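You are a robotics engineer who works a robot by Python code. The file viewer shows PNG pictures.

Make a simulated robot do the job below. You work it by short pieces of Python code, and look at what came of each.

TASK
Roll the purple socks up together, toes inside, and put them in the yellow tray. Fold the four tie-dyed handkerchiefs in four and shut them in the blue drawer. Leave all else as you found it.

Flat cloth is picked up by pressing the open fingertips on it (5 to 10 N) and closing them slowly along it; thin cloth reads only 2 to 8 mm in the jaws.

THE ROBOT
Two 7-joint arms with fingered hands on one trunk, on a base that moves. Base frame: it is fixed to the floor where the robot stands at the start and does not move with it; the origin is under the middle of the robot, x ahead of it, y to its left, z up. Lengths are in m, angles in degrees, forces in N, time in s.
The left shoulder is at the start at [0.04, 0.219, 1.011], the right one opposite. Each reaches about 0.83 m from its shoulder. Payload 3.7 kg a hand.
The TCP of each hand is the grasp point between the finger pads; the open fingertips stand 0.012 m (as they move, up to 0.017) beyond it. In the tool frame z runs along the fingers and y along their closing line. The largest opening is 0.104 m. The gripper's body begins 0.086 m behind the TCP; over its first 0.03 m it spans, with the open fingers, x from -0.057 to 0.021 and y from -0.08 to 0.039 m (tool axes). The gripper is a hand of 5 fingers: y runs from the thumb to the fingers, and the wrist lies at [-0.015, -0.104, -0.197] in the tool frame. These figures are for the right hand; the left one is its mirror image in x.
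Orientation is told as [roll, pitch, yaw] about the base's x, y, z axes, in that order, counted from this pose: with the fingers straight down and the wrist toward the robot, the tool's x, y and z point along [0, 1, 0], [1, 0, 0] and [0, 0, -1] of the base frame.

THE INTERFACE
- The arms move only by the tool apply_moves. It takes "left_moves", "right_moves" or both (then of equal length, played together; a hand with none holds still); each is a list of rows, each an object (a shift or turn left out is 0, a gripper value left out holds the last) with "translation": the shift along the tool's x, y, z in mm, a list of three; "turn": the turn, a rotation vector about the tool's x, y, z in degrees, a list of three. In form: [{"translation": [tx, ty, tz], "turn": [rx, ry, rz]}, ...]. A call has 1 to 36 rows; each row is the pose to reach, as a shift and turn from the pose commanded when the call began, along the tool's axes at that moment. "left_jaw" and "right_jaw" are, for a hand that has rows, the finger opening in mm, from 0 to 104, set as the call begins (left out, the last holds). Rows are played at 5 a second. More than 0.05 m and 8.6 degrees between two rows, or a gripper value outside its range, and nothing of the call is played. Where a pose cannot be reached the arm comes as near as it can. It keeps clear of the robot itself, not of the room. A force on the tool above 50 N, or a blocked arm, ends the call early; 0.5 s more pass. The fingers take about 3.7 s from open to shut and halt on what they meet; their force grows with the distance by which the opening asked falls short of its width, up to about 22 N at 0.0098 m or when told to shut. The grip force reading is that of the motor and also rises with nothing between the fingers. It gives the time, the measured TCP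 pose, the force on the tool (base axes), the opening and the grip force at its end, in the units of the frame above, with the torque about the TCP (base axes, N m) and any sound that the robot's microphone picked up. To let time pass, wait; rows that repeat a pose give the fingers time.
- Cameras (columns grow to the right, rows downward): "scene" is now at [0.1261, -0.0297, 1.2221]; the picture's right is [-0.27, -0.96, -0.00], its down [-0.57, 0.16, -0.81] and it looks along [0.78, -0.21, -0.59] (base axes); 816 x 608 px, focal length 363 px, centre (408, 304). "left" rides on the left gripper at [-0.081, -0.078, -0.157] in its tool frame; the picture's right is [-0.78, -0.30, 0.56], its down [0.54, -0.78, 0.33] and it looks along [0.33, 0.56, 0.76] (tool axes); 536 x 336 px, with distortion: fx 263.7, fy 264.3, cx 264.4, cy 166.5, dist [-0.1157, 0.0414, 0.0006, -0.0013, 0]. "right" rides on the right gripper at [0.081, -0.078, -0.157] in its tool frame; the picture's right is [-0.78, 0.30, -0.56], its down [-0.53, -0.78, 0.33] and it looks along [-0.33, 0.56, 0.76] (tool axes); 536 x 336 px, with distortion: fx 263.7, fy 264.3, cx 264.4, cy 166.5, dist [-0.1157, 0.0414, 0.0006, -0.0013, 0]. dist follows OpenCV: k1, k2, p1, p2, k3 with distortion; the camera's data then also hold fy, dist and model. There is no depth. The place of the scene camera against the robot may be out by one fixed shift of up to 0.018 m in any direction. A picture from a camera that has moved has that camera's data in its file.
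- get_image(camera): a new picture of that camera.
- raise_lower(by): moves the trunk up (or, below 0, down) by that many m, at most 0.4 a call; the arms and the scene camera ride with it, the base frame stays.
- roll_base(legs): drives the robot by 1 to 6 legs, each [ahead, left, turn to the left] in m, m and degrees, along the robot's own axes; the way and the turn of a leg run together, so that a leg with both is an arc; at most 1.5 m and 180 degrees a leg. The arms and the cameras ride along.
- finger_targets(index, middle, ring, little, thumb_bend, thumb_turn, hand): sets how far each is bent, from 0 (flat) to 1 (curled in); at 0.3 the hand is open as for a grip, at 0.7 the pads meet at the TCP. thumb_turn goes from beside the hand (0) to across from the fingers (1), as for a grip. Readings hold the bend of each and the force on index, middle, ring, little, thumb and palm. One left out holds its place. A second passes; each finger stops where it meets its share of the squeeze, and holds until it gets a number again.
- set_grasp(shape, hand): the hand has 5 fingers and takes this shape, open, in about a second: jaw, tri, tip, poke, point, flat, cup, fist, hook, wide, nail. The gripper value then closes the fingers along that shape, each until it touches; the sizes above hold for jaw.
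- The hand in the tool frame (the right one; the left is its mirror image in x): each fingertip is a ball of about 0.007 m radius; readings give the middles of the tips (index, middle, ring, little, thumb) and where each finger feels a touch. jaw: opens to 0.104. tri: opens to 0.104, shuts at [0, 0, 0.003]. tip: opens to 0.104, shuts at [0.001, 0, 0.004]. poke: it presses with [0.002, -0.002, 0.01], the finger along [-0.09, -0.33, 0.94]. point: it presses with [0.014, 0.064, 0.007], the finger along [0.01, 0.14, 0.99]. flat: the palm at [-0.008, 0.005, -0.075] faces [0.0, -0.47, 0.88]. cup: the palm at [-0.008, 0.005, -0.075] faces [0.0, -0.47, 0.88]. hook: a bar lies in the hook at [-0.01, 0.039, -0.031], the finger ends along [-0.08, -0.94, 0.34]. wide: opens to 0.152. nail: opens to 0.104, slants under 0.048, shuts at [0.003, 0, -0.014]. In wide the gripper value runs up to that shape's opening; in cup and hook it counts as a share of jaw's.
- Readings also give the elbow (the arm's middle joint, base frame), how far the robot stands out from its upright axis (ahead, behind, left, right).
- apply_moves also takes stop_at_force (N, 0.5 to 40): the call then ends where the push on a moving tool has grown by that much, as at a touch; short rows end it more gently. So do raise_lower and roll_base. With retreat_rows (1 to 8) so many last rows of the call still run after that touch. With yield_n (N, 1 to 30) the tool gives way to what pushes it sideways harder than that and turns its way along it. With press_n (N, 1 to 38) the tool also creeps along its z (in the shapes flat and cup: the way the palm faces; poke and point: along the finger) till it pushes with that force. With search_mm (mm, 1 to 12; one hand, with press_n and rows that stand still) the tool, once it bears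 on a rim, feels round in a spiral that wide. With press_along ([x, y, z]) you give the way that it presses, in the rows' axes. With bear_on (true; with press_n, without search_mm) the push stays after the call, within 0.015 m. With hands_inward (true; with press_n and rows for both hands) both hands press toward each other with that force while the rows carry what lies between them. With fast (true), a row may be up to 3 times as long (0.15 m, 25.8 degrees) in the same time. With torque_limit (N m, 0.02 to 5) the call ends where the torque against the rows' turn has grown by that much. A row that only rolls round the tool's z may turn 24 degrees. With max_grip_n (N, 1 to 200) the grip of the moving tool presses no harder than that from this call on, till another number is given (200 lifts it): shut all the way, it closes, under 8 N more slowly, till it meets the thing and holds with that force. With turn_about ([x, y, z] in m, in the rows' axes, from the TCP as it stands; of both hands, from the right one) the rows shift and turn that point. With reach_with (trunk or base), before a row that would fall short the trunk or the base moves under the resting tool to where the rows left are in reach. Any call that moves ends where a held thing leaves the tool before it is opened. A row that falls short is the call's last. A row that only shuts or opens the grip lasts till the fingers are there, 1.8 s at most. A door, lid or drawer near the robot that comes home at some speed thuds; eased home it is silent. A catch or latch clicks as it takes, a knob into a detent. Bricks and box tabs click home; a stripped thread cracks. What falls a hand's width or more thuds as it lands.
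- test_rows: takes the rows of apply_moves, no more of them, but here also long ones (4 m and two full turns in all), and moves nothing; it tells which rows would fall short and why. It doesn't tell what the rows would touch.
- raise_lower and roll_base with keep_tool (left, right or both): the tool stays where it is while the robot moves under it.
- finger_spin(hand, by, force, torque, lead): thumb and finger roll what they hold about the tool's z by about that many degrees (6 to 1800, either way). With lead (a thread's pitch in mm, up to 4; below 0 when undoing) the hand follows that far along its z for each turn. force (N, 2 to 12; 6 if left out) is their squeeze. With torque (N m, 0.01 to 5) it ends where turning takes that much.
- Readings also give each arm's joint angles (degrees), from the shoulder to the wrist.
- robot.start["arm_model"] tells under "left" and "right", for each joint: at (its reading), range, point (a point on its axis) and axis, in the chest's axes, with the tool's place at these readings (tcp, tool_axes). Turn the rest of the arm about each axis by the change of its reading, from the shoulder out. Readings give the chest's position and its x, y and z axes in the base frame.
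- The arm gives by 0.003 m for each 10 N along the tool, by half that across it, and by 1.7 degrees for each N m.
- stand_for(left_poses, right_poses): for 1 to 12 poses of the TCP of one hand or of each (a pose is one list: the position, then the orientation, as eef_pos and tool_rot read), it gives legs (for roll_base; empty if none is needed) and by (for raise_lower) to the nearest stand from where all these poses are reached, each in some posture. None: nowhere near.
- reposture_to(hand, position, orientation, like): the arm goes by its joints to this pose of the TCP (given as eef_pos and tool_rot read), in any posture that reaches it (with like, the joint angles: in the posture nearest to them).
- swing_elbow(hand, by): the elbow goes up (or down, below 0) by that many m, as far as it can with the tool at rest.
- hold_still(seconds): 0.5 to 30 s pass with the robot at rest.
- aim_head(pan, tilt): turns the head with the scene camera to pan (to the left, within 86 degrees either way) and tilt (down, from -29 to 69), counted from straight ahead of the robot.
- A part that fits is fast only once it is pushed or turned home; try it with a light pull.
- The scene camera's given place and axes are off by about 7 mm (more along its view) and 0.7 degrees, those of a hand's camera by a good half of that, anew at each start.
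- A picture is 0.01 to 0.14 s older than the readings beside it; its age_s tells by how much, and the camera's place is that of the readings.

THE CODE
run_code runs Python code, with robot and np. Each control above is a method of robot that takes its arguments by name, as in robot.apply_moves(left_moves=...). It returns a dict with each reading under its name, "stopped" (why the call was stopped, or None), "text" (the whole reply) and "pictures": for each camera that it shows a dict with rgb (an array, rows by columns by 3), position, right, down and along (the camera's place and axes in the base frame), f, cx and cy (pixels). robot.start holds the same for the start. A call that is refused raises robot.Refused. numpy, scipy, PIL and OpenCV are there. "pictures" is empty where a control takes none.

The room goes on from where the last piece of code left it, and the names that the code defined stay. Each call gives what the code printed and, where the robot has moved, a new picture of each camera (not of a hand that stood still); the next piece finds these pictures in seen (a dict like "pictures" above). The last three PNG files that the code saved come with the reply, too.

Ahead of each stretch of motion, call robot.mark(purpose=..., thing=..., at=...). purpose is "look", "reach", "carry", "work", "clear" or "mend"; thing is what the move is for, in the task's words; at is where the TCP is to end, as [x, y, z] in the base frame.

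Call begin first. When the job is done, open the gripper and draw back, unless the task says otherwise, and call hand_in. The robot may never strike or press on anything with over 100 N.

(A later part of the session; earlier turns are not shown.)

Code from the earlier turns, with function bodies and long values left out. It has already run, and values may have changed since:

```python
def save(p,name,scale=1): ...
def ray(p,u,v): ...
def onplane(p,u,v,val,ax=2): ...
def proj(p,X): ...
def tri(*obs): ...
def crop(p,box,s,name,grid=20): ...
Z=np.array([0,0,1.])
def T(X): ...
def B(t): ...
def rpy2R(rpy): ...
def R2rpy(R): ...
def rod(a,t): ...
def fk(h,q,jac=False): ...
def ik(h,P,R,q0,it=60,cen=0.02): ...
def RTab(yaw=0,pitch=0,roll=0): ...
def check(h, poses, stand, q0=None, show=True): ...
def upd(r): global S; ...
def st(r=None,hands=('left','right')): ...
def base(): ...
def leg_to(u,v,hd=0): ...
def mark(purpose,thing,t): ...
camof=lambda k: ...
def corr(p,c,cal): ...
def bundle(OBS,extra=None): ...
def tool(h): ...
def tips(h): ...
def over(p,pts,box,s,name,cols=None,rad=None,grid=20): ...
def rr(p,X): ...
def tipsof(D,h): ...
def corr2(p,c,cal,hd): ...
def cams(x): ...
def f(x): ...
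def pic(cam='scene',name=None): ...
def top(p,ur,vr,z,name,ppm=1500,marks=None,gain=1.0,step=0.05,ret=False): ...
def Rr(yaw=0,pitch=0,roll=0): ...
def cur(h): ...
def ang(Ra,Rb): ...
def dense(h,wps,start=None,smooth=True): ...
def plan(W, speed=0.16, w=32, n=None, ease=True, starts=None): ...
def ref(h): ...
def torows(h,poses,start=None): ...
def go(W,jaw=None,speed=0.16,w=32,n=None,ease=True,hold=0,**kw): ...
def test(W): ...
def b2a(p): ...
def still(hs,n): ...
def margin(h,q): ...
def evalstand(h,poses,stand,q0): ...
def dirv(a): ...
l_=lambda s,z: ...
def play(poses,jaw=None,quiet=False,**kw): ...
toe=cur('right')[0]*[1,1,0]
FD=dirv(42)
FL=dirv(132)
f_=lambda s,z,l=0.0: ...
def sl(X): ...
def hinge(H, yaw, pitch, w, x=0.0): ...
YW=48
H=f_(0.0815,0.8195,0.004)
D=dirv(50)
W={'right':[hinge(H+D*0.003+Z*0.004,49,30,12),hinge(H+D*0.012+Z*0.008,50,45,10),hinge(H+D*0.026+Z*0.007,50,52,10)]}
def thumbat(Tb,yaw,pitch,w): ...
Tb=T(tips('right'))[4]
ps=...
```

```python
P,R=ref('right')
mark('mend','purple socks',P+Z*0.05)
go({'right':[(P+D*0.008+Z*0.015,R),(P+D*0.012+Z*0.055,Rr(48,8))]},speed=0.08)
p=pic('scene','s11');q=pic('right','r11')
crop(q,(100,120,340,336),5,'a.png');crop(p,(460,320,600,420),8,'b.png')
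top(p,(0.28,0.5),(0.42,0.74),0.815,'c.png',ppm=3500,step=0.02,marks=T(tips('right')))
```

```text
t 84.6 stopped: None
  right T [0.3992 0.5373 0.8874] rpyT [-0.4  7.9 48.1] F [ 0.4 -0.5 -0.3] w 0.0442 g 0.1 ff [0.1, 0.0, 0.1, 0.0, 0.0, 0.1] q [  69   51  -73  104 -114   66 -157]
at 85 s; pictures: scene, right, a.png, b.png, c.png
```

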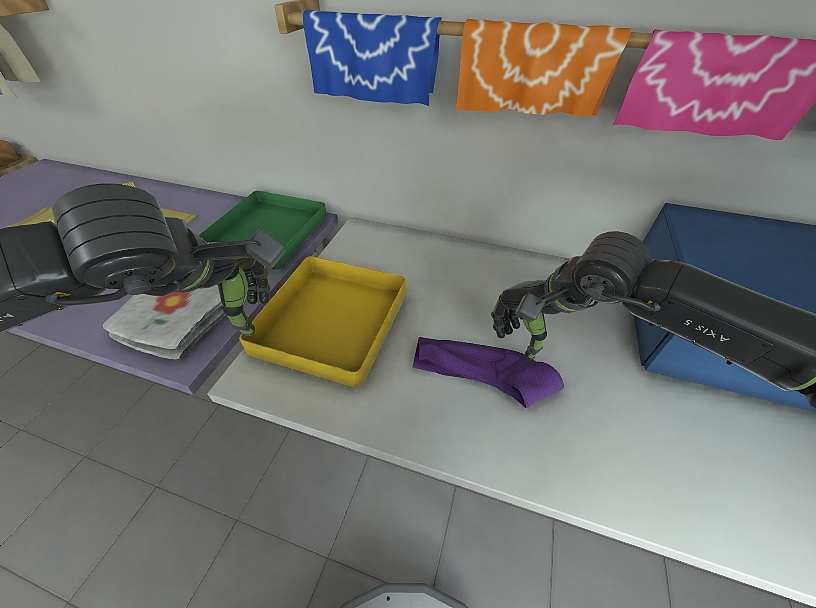

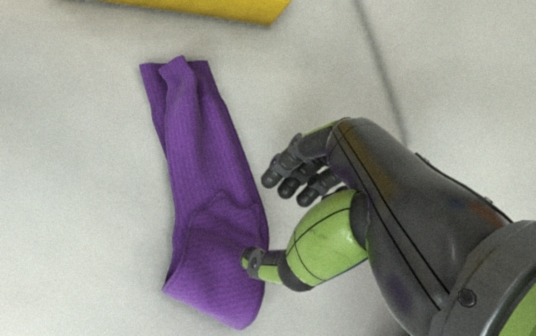

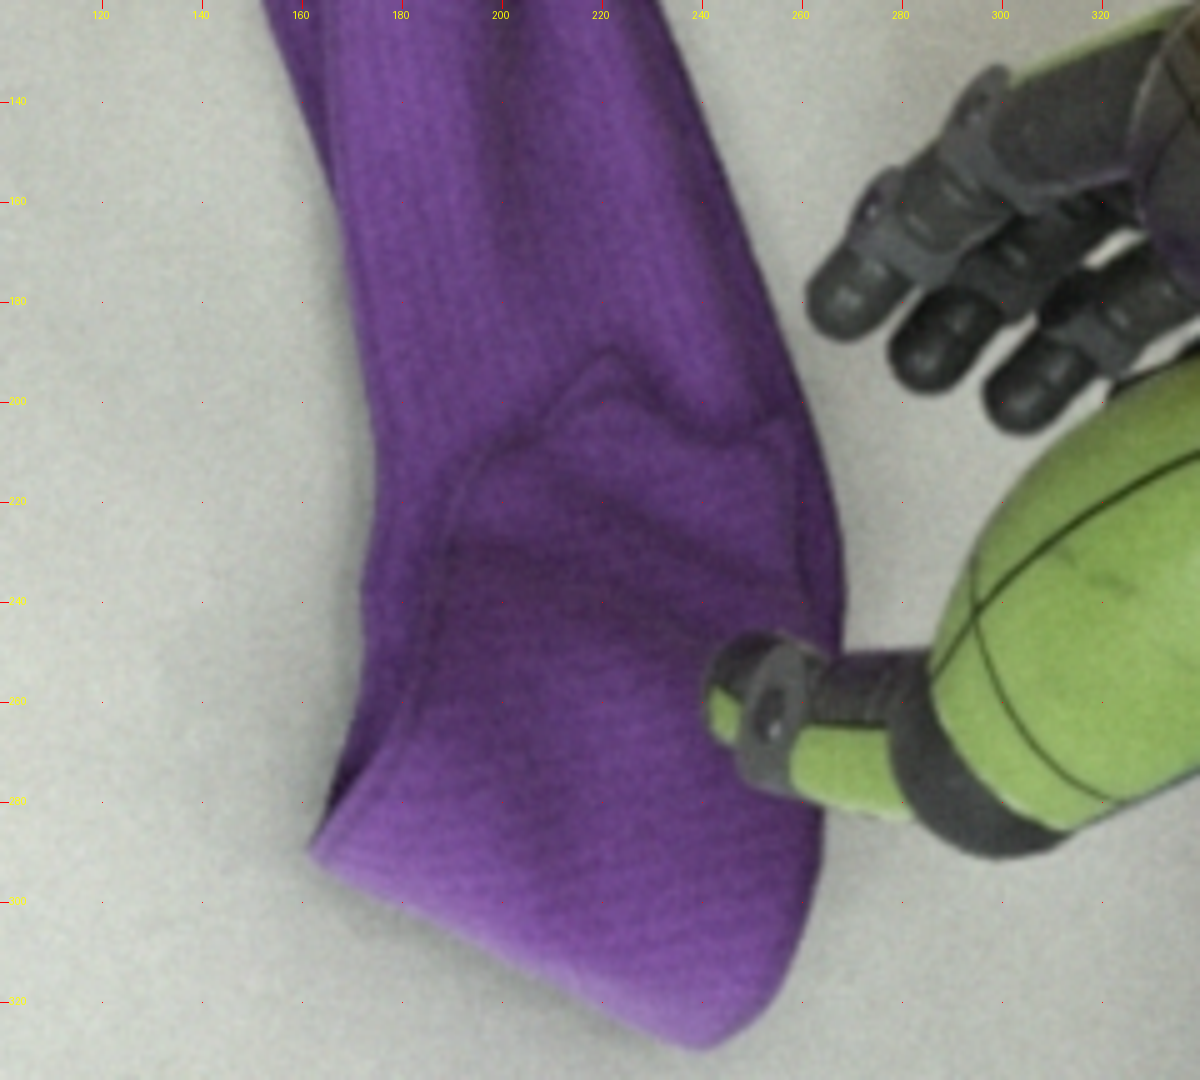

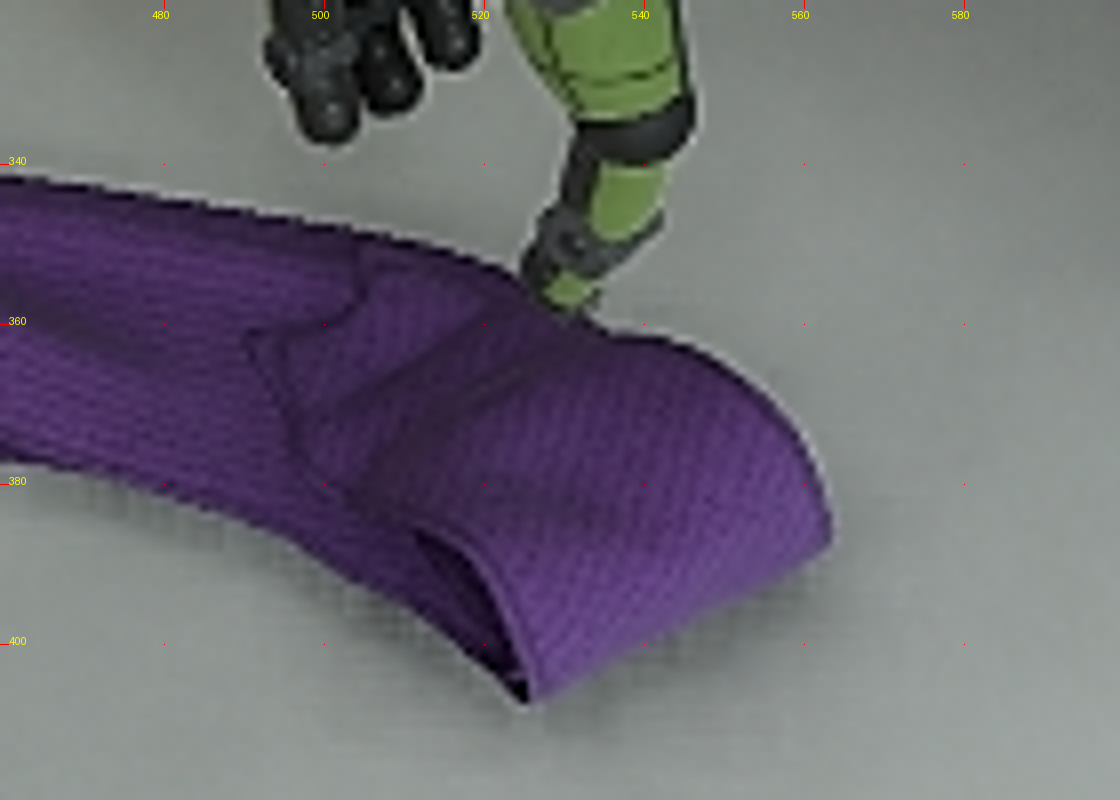

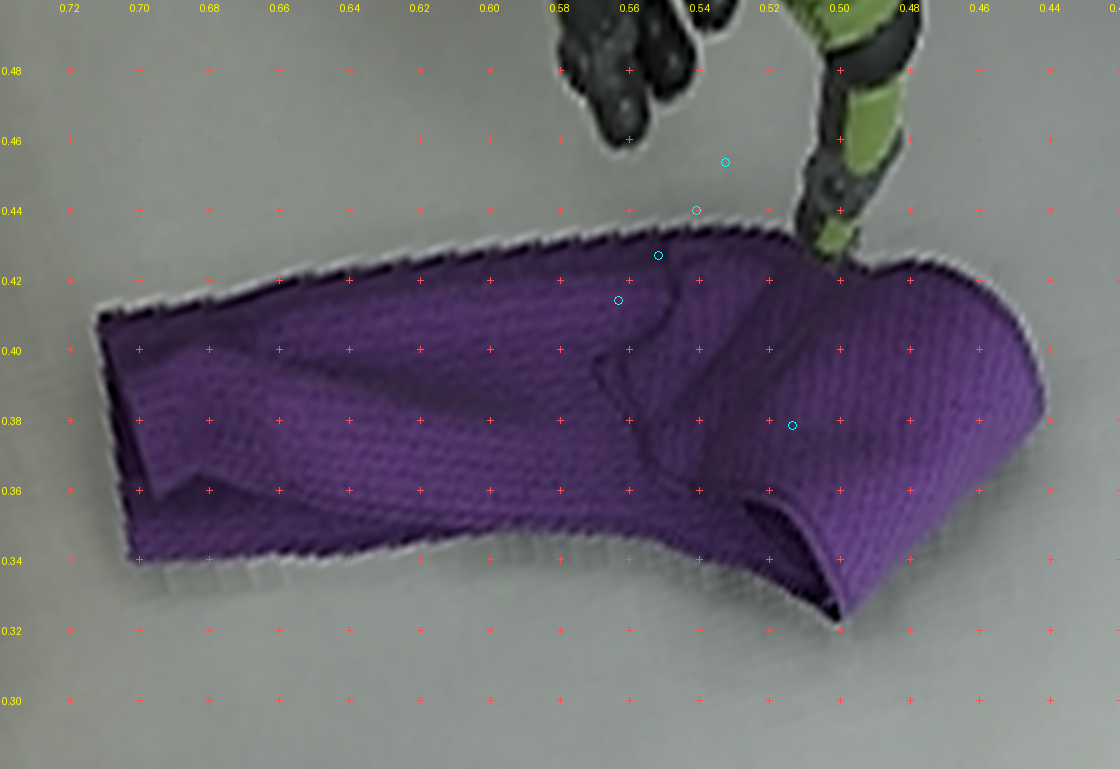

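```python
for nm,a,b in [('spike in',(490,362),(221.5,189.5)),('spike out',(504.5,351),(256,202)),('centre',(502.5,359),(244,207)),('apex in',(525.5,407.5),(161.5,290)),('hump edge in',(511,386),(183,258)),('shoulder in',(496,377),(195,212))]:
    X,e=tri((p,*a),(q,*b));print(nm,T(X),sl(X),e)
# silhouette heights of the hump on the outer edge (l=-0.036)
for uv in [(537,362),(545,362),(553,367),(560,376),(563.5,386)]:
    o,d=ray(p,*uv);o=T(o)-toe;d=T(d);t=(-0.036-o@FL)/(d@FL);X=o+d*t;print(uv,round(X@FD,3),round(X[2],3))
top(q,(0.28,0.5),(0.42,0.64),0.812,'a.png',ppm=4000,step=0.02,marks=T(tips('right')),gain=1.3)
```

```text
spike in [0.4094 0.5695 0.7952] [0.172 0.03  0.795] [0.0006, 0.0006]
spike out [0.449  0.5472 0.7897] [ 0.187 -0.013  0.79 ] [0.0001, 0.0001]
centre [0.4414 0.5458 0.7729] [ 0.18  -0.009  0.773] [0.001, 0.001]
apex in [0.3298 0.4968 0.8042] [0.064 0.029 0.804] [0.0016, 0.0016]
hump edge in [0.3481 0.5244 0.8281] [0.096 0.038 0.828] [0.0052, 0.0052]
shoulder in [0.3745 0.5538 0.8028] [0.136 0.042 0.803] [0.0009, 0.0009]
(537, 362) 0.127 0.818
(545, 362) 0.112 0.837
(553, 367) 0.094 0.845
(560, 376) 0.076 0.843
(563.5, 386) 0.062 0.833
at 85 s; pictures: a.png
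```

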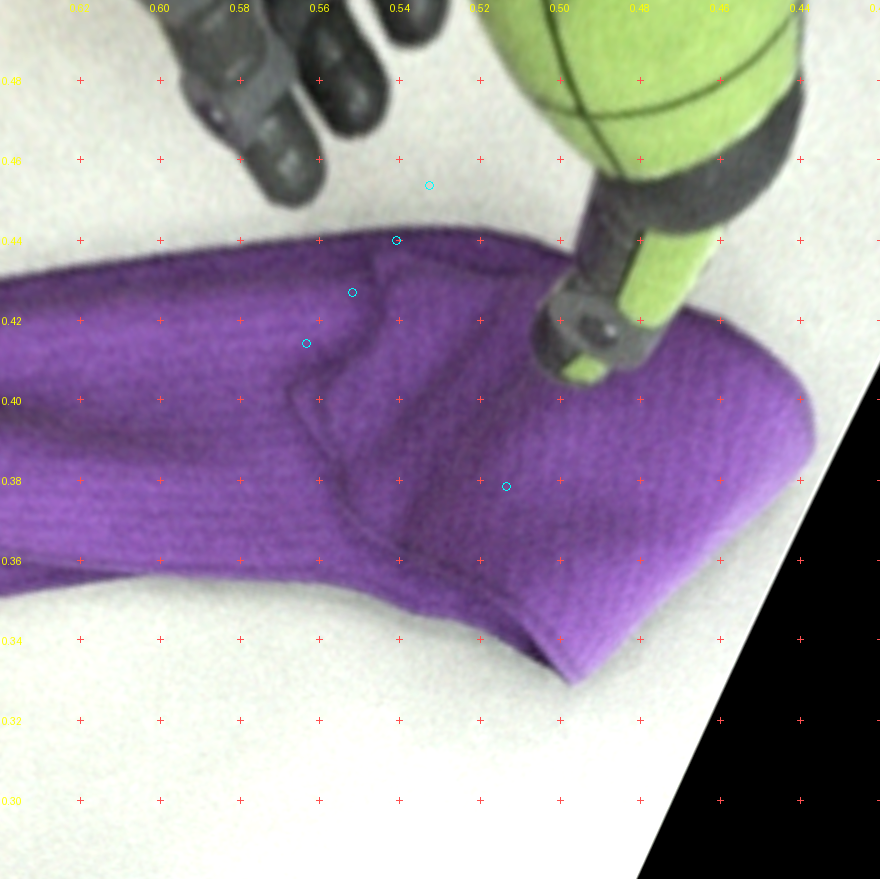

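```python
O=np.array([0.358,0.468,0]);D=dirv(54);DL=dirv(144)
g_=lambda s,z,l=0.004: O+D*s+Z*z+DL*l
H=g_(0.085,0.8185);YW=53
test({'right':[hinge(H,YW,14,52),hinge(H,YW,14,8)]})
mark('mend','purple socks',hinge(H,YW,14,52)[0])
go({'right':[(hinge(H,YW,14,52)[0]+Z*0.022,Rr(YW,14)),hinge(H,YW,14,52)]},jaw={'right':52},speed=0.06)
print(T(tips('right')))
crop(pic('right'),(140,100,380,336),4,'a.png')
mark('work','purple socks',hinge(H,YW,14,8)[0])
play({'right':[hinge(H,YW,14,max(8,52-5.6*(i+1))) for i in range(9)]},jaw={'right':8})
print(T(tips('right')))
crop(pic('right'),(140,100,380,336),4,'b.png');crop(pic('scene'),(460,320,600,420),8,'c.png')
```

```text
every row is in reach
right fingertips at the last pose, as now bent (base frame): [[0.587, 0.368, 0.812], [0.595, 0.353, 0.812], [0.605, 0.339, 0.816], [0.617, 0.329, 0.828], [0.539, 0.332, 0.828]]
t 86.5 stopped: None
  right T [0.3859 0.5138 0.8293] rpyT [-0.3 14.  53. ] F [ 0.6 -0.3  0.7] w 0.0507 g 0.1 ff [0.1, 0.0, 0.0, 0.0, 0.0, 0.0] q [  64   51  -76  100 -112   64 -166]
[[0.4001 0.5422 0.8183]
 [0.4134 0.5324 0.8179]
 [0.4281 0.5224 0.8212]
 [0.443  0.5178 0.8326]
 [0.3654 0.4867 0.8345]]
t 88.8 stopped: None
  right T [0.3985 0.5309 0.8239] rpyT [-0.3 14.1 53. ] F [ 0.3 -0.4  0.4] w 0.0061 g 0.6 ff [0.0, 0.0, 0.0, 0.0, 0.0, 0.0] q [  65   47  -77   96 -113   64 -166]
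[[0.398  0.5395 0.8184]
 [0.4109 0.5295 0.8185]
 [0.421  0.5161 0.8236]
 [0.4364 0.5111 0.8347]
 [0.3919 0.522  0.8246]]
at 89 s; pictures: scene, right, a.png, b.png, c.png
```

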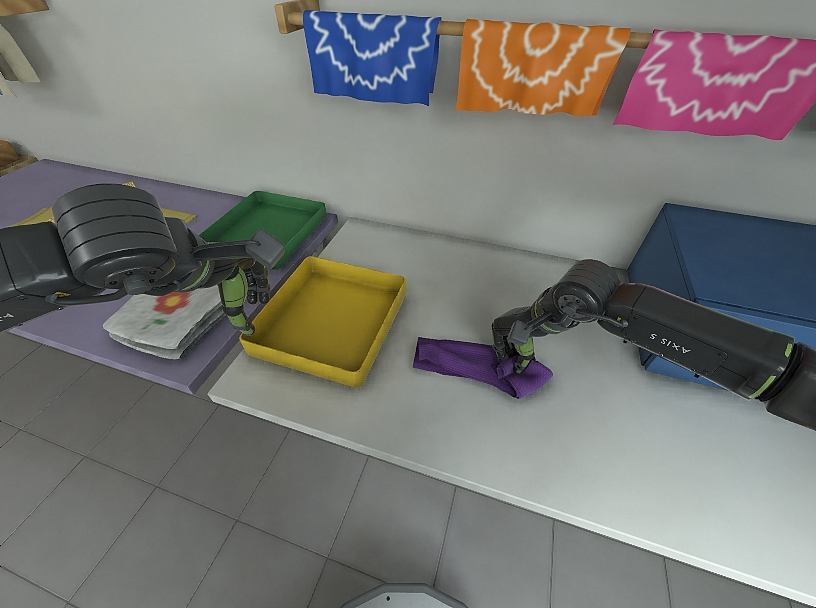

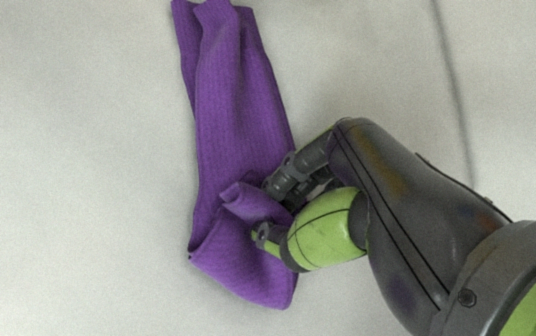

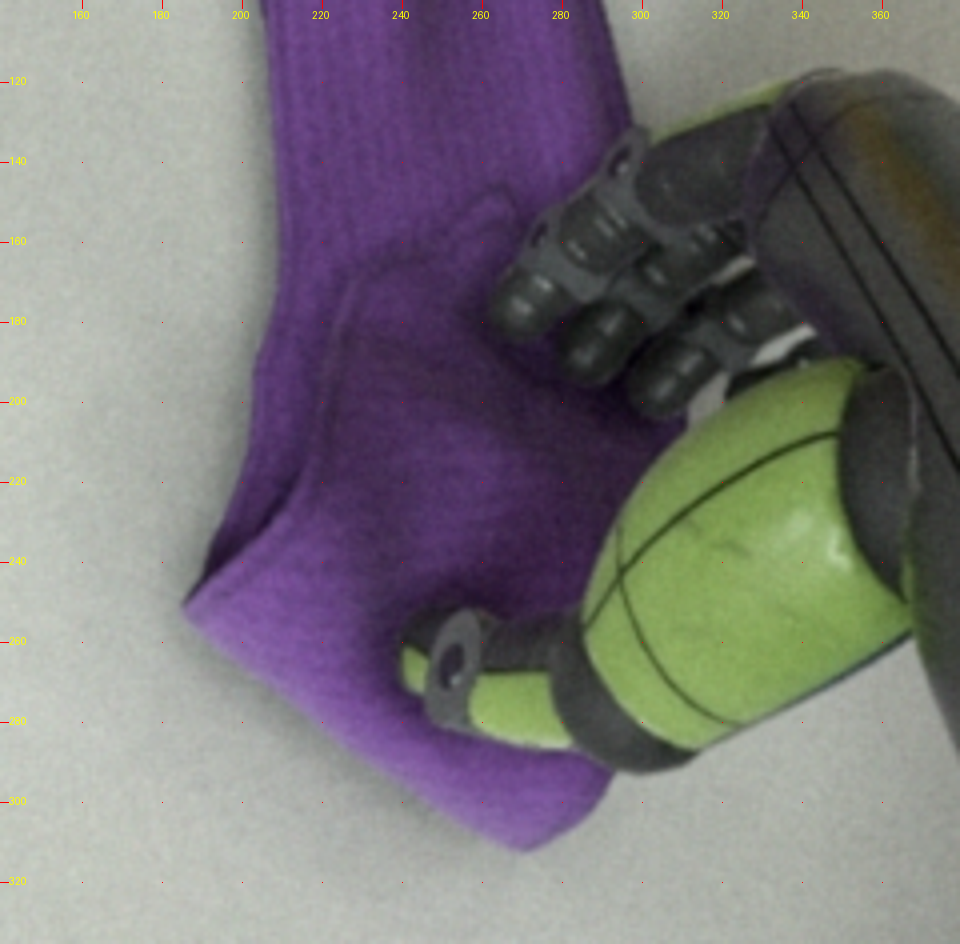

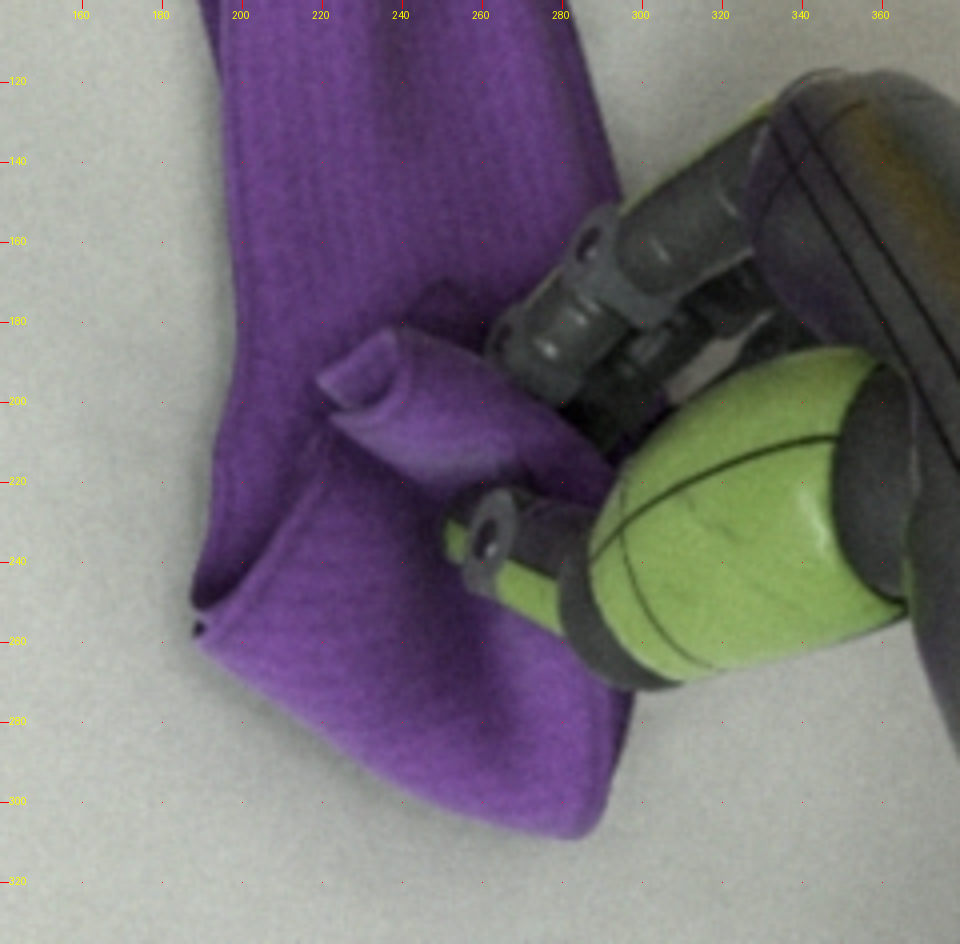

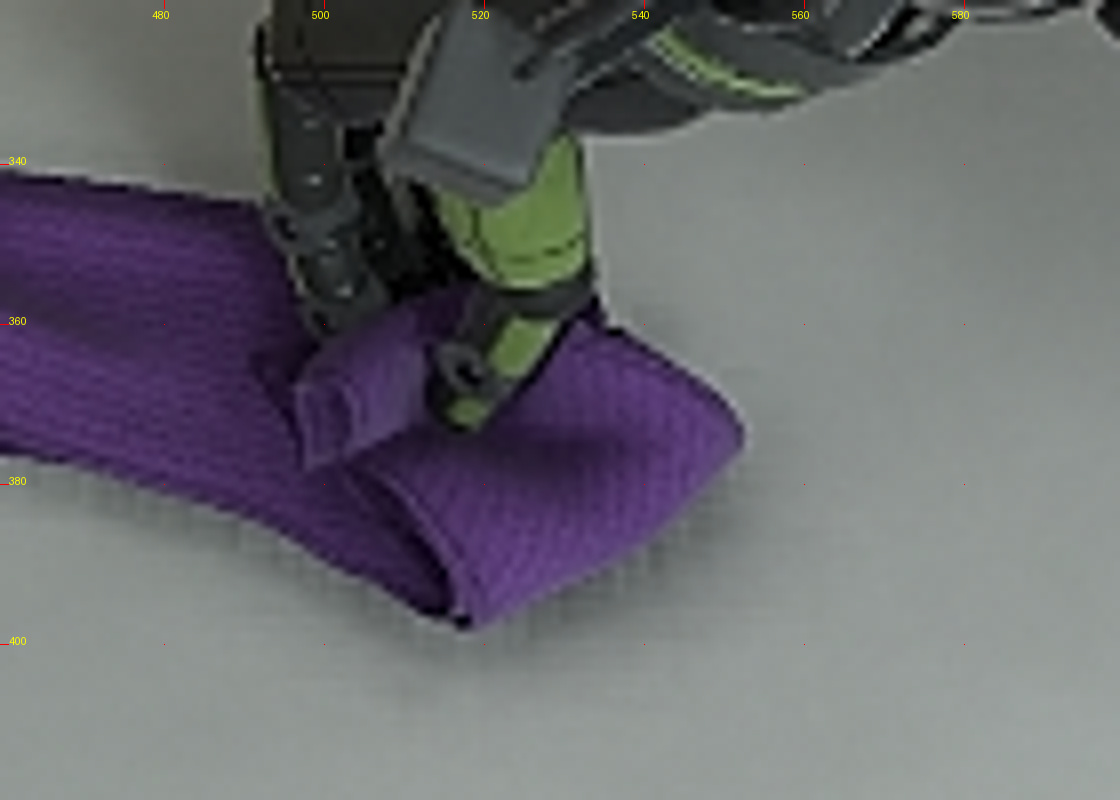

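```python
play({'right':[hinge(H,YW,14,2)]*3},jaw={'right':0},quiet=True)
P,R=ref('right')
mark('work','purple socks',P-D*0.025+Z*0.03)
go({'right':[(P-D*0.004+Z*0.015,Rr(52,10)),(P-D*0.025+Z*0.032,Rr(50,0))]},speed=0.04)
crop(pic('right'),(140,100,380,336),4,'b.png');crop(pic('scene'),(460,320,600,420),8,'c.png')
```

```text
t 91.8 stopped: None
  right T [0.3852 0.5134 0.855 ] rpyT [-0.4 -0.1 50.4] F [-0.3 -0.   0.3] w 0.0 g 21.9 ff [0.0, 0.1, 0.0, 0.0, 0.0, 0.1] q [  60   60  -73  111 -120   51 -158]
at 92 s; pictures: scene, right, b.png, c.png
```

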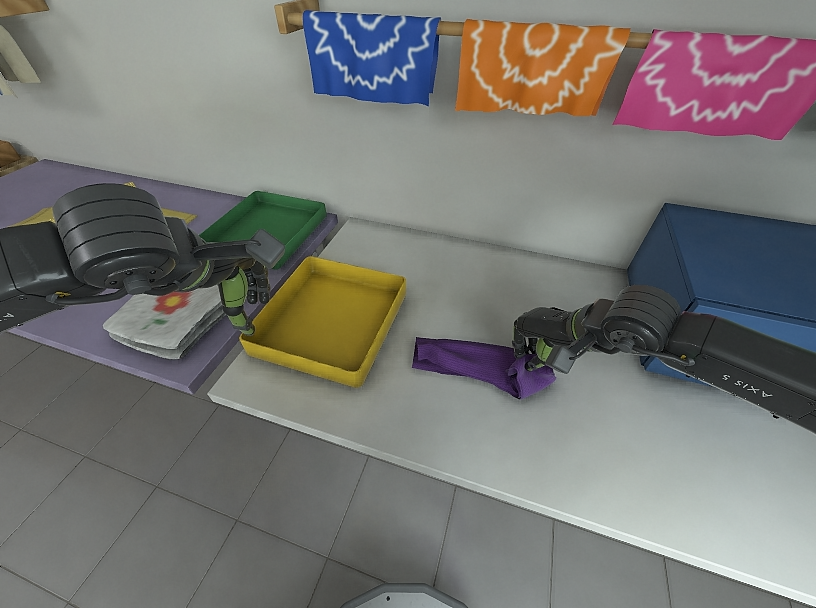

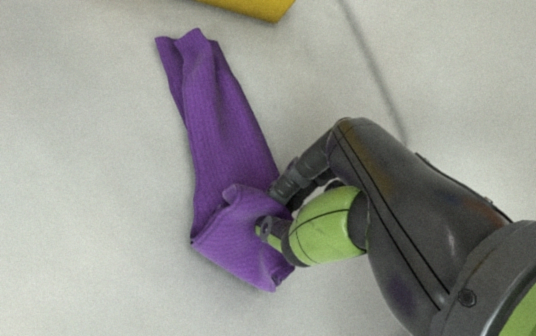

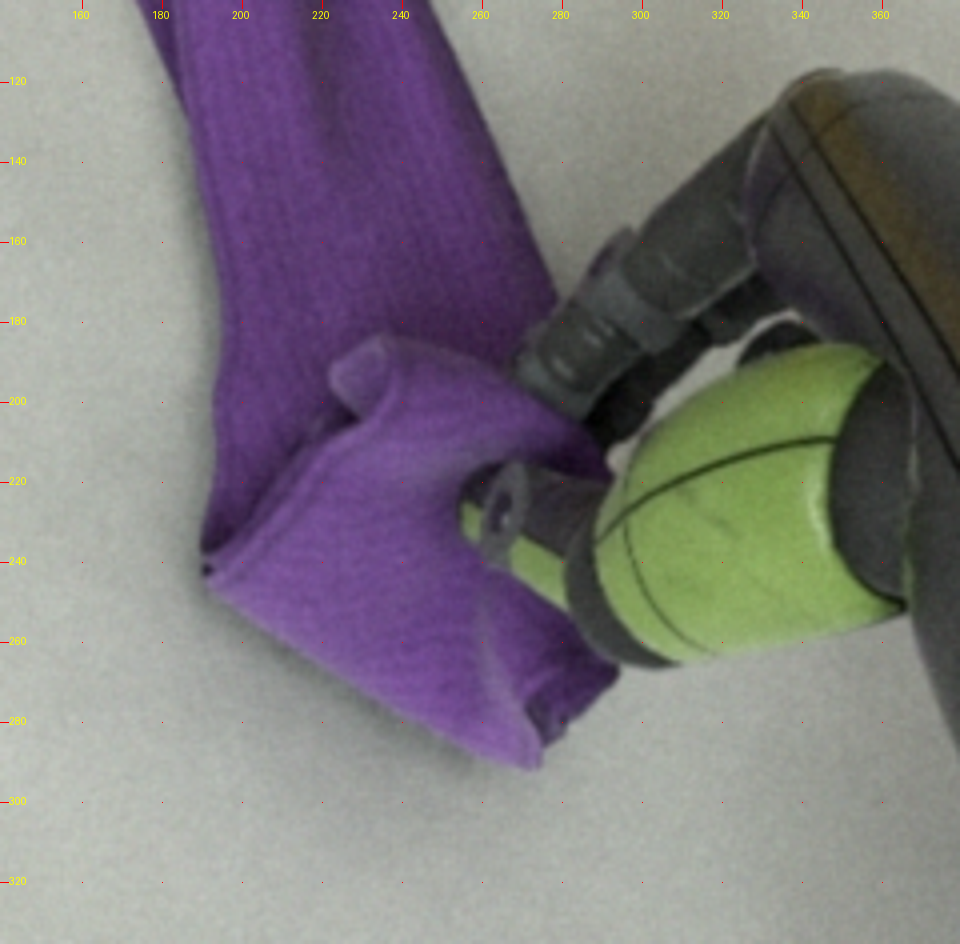

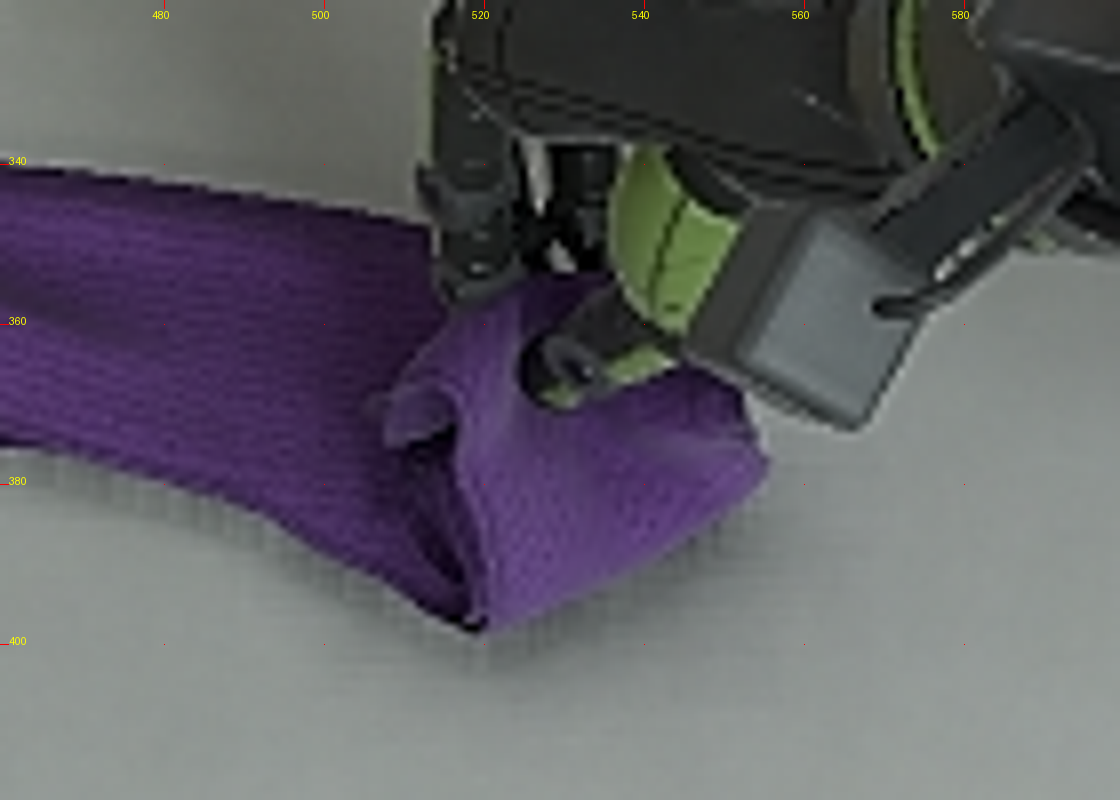

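```python
P,R=ref('right')
tgt=g_(0.0,0.853,0.002)
mark('work','purple socks',tgt)
go({'right':[(tgt,Rr(46,-4))]},speed=0.04)
crop(pic('right'),(140,100,380,336),4,'b.png');crop(pic('scene'),(480,340,620,440),8,'c.png')
crop(pic('left'),(400,0,536,140),6,'a.png')
```

```text
t 93.8 stopped: None
  right T [0.356  0.4677 0.8512] rpyT [-0.1 -4.  46.3] F [ 0.1  0.4 -0.3] w 0.0 g 21.7 ff [0.1, 0.0, 0.0, 0.1, 0.0, 0.0] q [  53   72  -72  120 -128   43 -150]
at 94 s; pictures: scene, right, b.png, c.png, a.png
```

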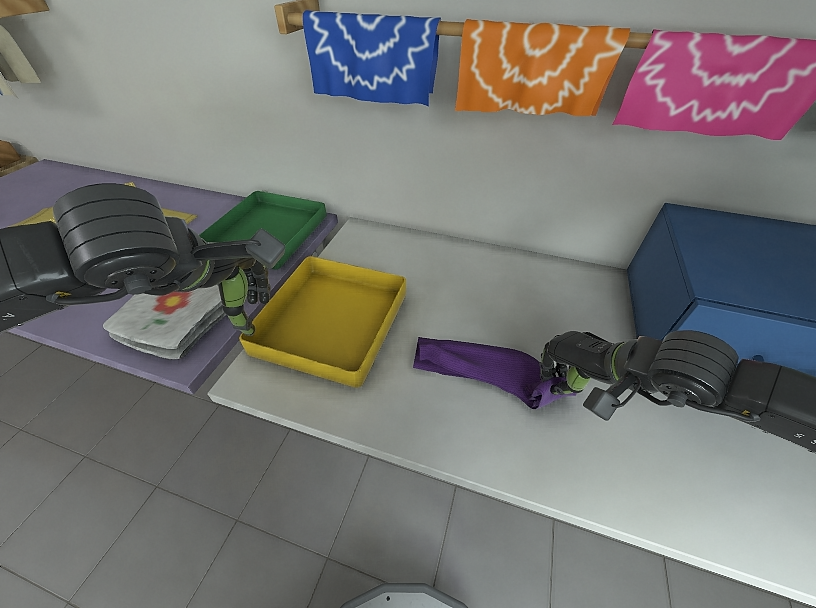

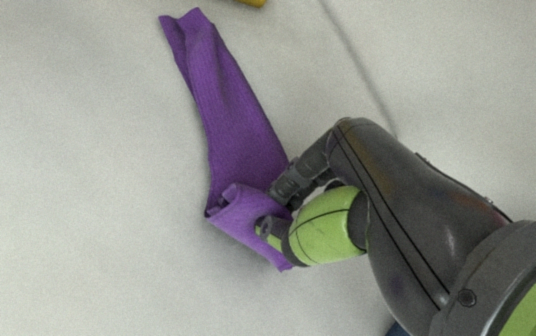

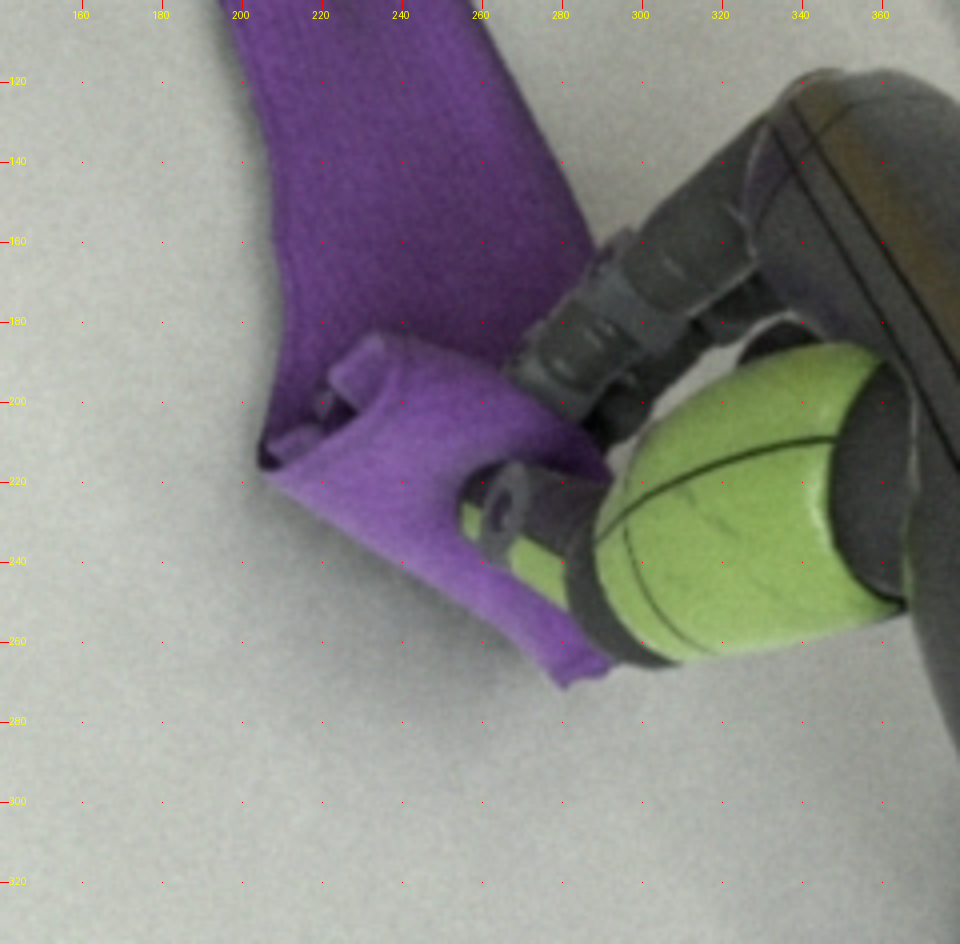

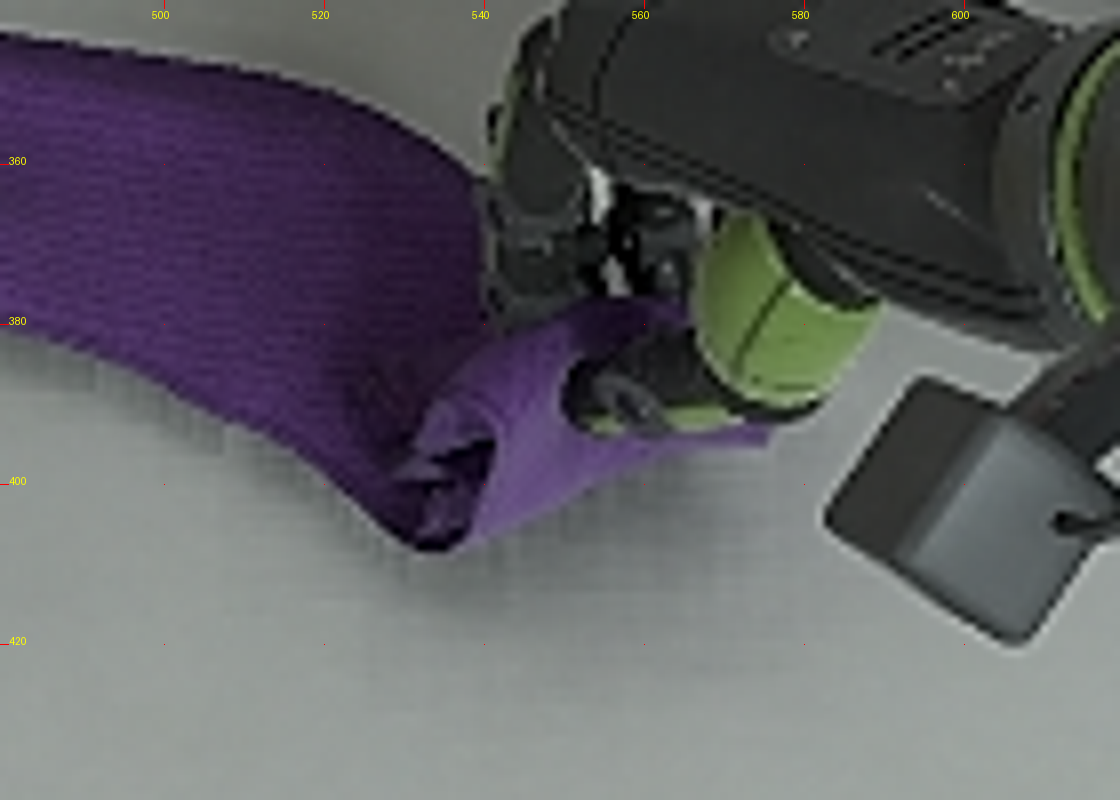

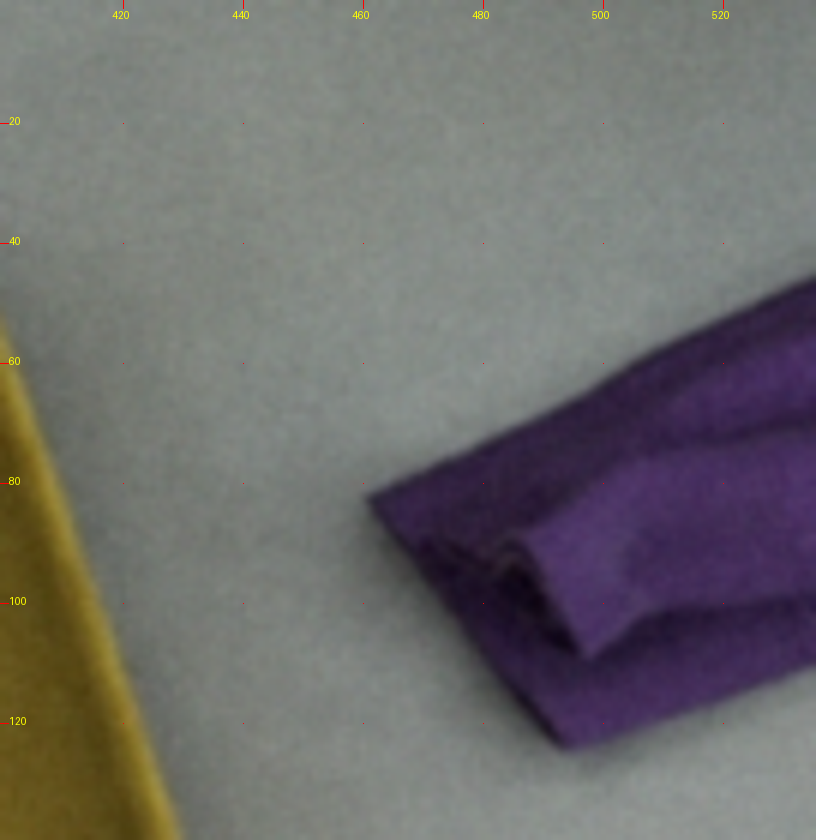

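```python
D2=dirv(46);P,R=ref('right');G0=P*[1,1,0]
h_=lambda s,z: G0+D2*s+Z*z
mark('work','purple socks',h_(0.036,0.837))
W={'right':[(h_(0.002,0.848),Rr(46,24)),(h_(0.016,0.843),Rr(46,45)),(h_(0.036,0.837),Rr(46,56))]}
test(W);go(W,w=30,speed=0.04)
crop(pic('right'),(140,100,380,336),4,'b.png');crop(pic('scene'),(470,330,610,430),8,'c.png')
```

```text
every row is in reach
right fingertips at the last pose, as now bent (base frame): [[0.536, 0.323, 0.827], [0.541, 0.311, 0.829], [0.547, 0.296, 0.835], [0.564, 0.287, 0.84], [0.532, 0.316, 0.84]]
t 96.8 stopped: None
  right T [0.3811 0.4951 0.8349] rpyT [-0.6 55.9 45.8] F [ 0.5 -0.2 -0.3] w 0.0 g 21.7 ff [0.0, 0.0, 0.0, 0.0, 0.1, 0.0] q [  79   26  -95   61  -92   95 -172]
at 97 s; pictures: scene, right, b.png, c.png
```

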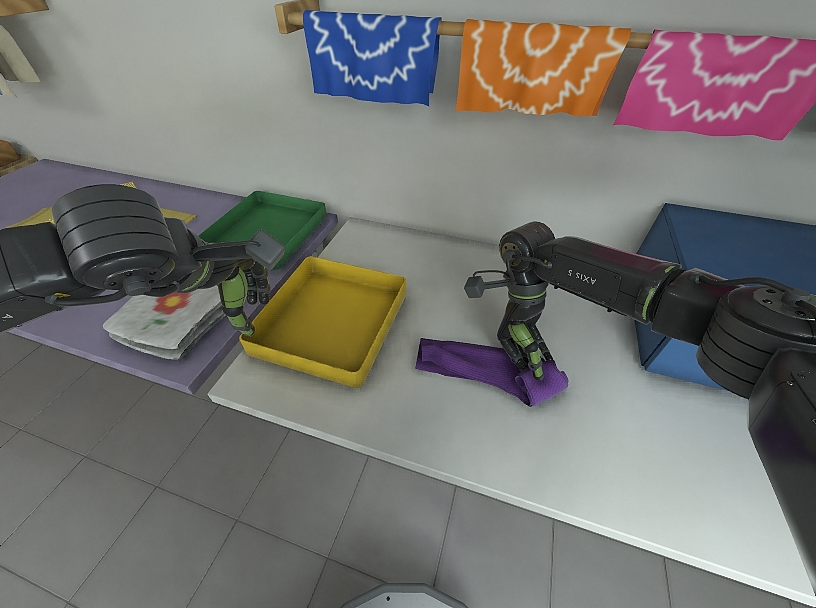

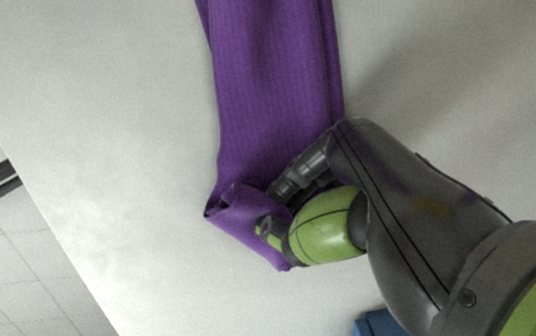

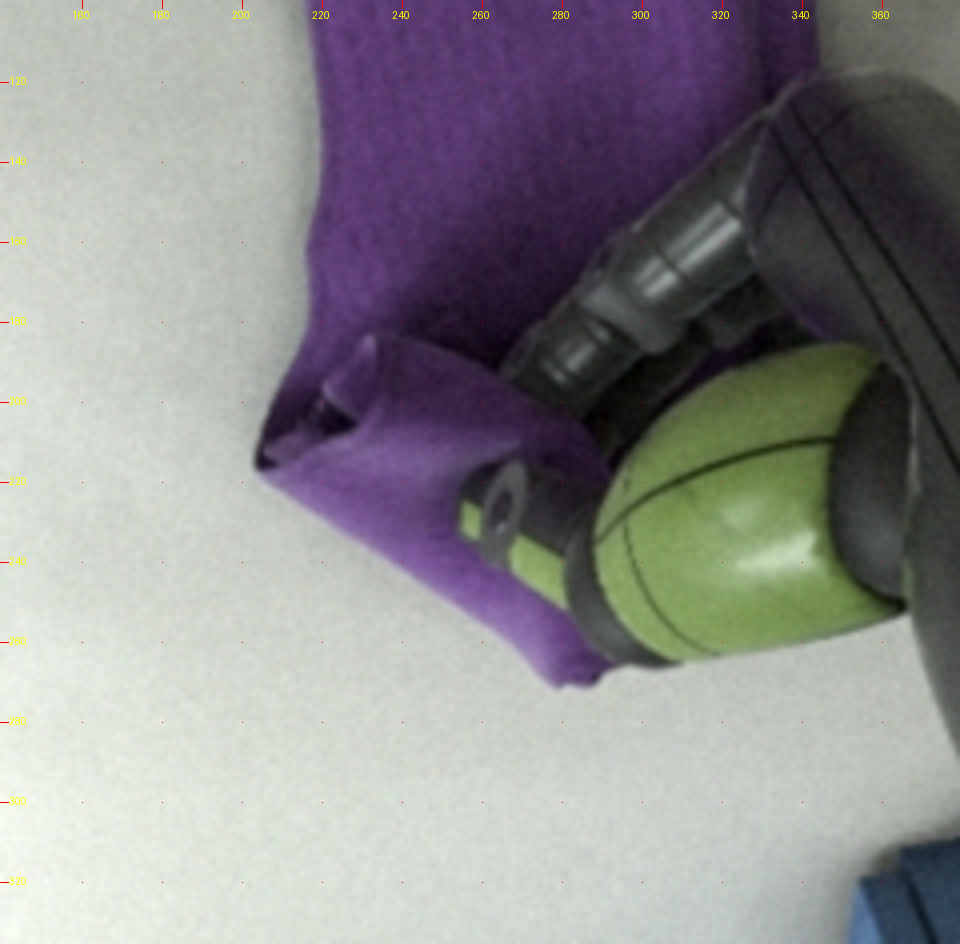

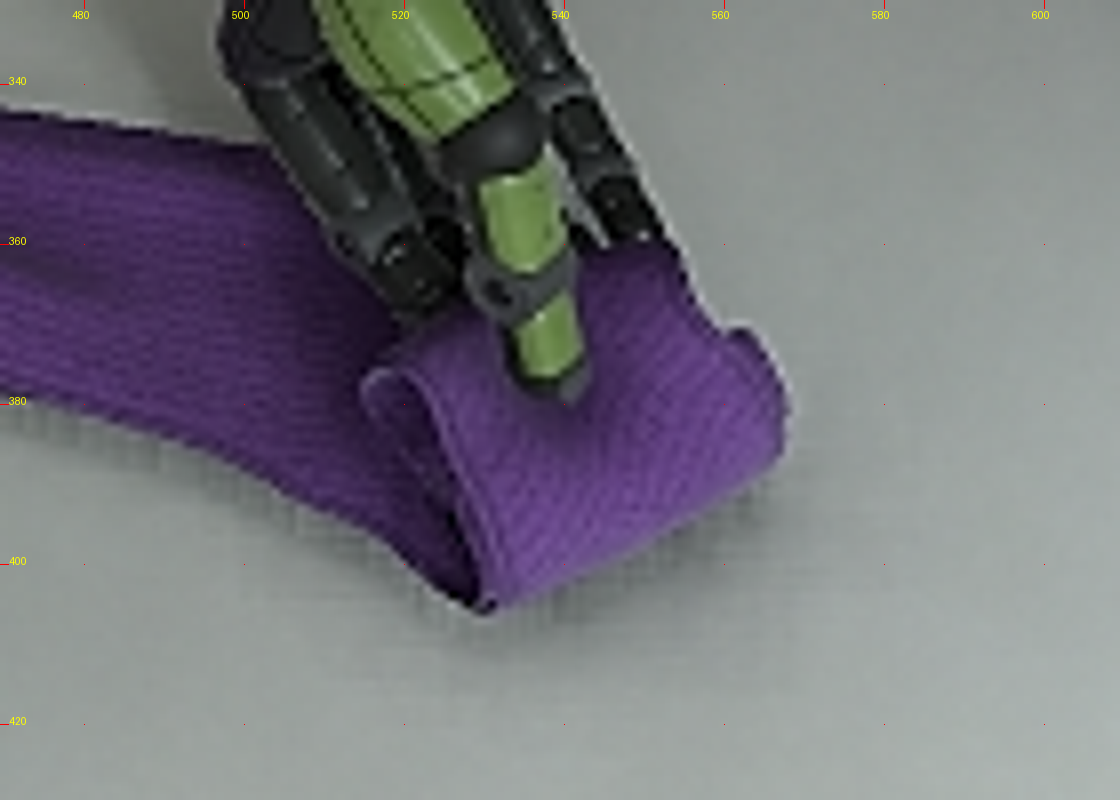

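```python
P,R=ref('right')
mark('clear','purple socks',P+D2*0.03+Z*0.03)
go({'right':[(P-R[:,1]*0.016-Z*0.003,Rr(46,54))]},jaw={'right':34},n=7,ease=False,quiet=True)
crop(pic('scene'),(470,330,610,430),8,'a.png')
P,R=ref('right')
go({'right':[(P+D2*0.022+Z*0.000,Rr(46,50)),(P+D2*0.038+Z*0.018,Rr(46,38))]},speed=0.04)
crop(pic('right'),(140,100,380,336),4,'b.png');crop(pic('scene'),(470,330,610,430),8,'c.png')
```

```text
t 100.9 stopped: None
  right T [0.4014 0.5154 0.8635] rpyT [-0.2 37.9 46.2] F [ 0.8 -0.2 -0.3] w 0.0347 g 0.2 ff [0.0, 0.0, 0.1, 0.0, 0.0, 0.0] q [  81   35  -90   77  -96   84 -166]
at 101 s; pictures: scene, right, a.png, b.png, c.png
```

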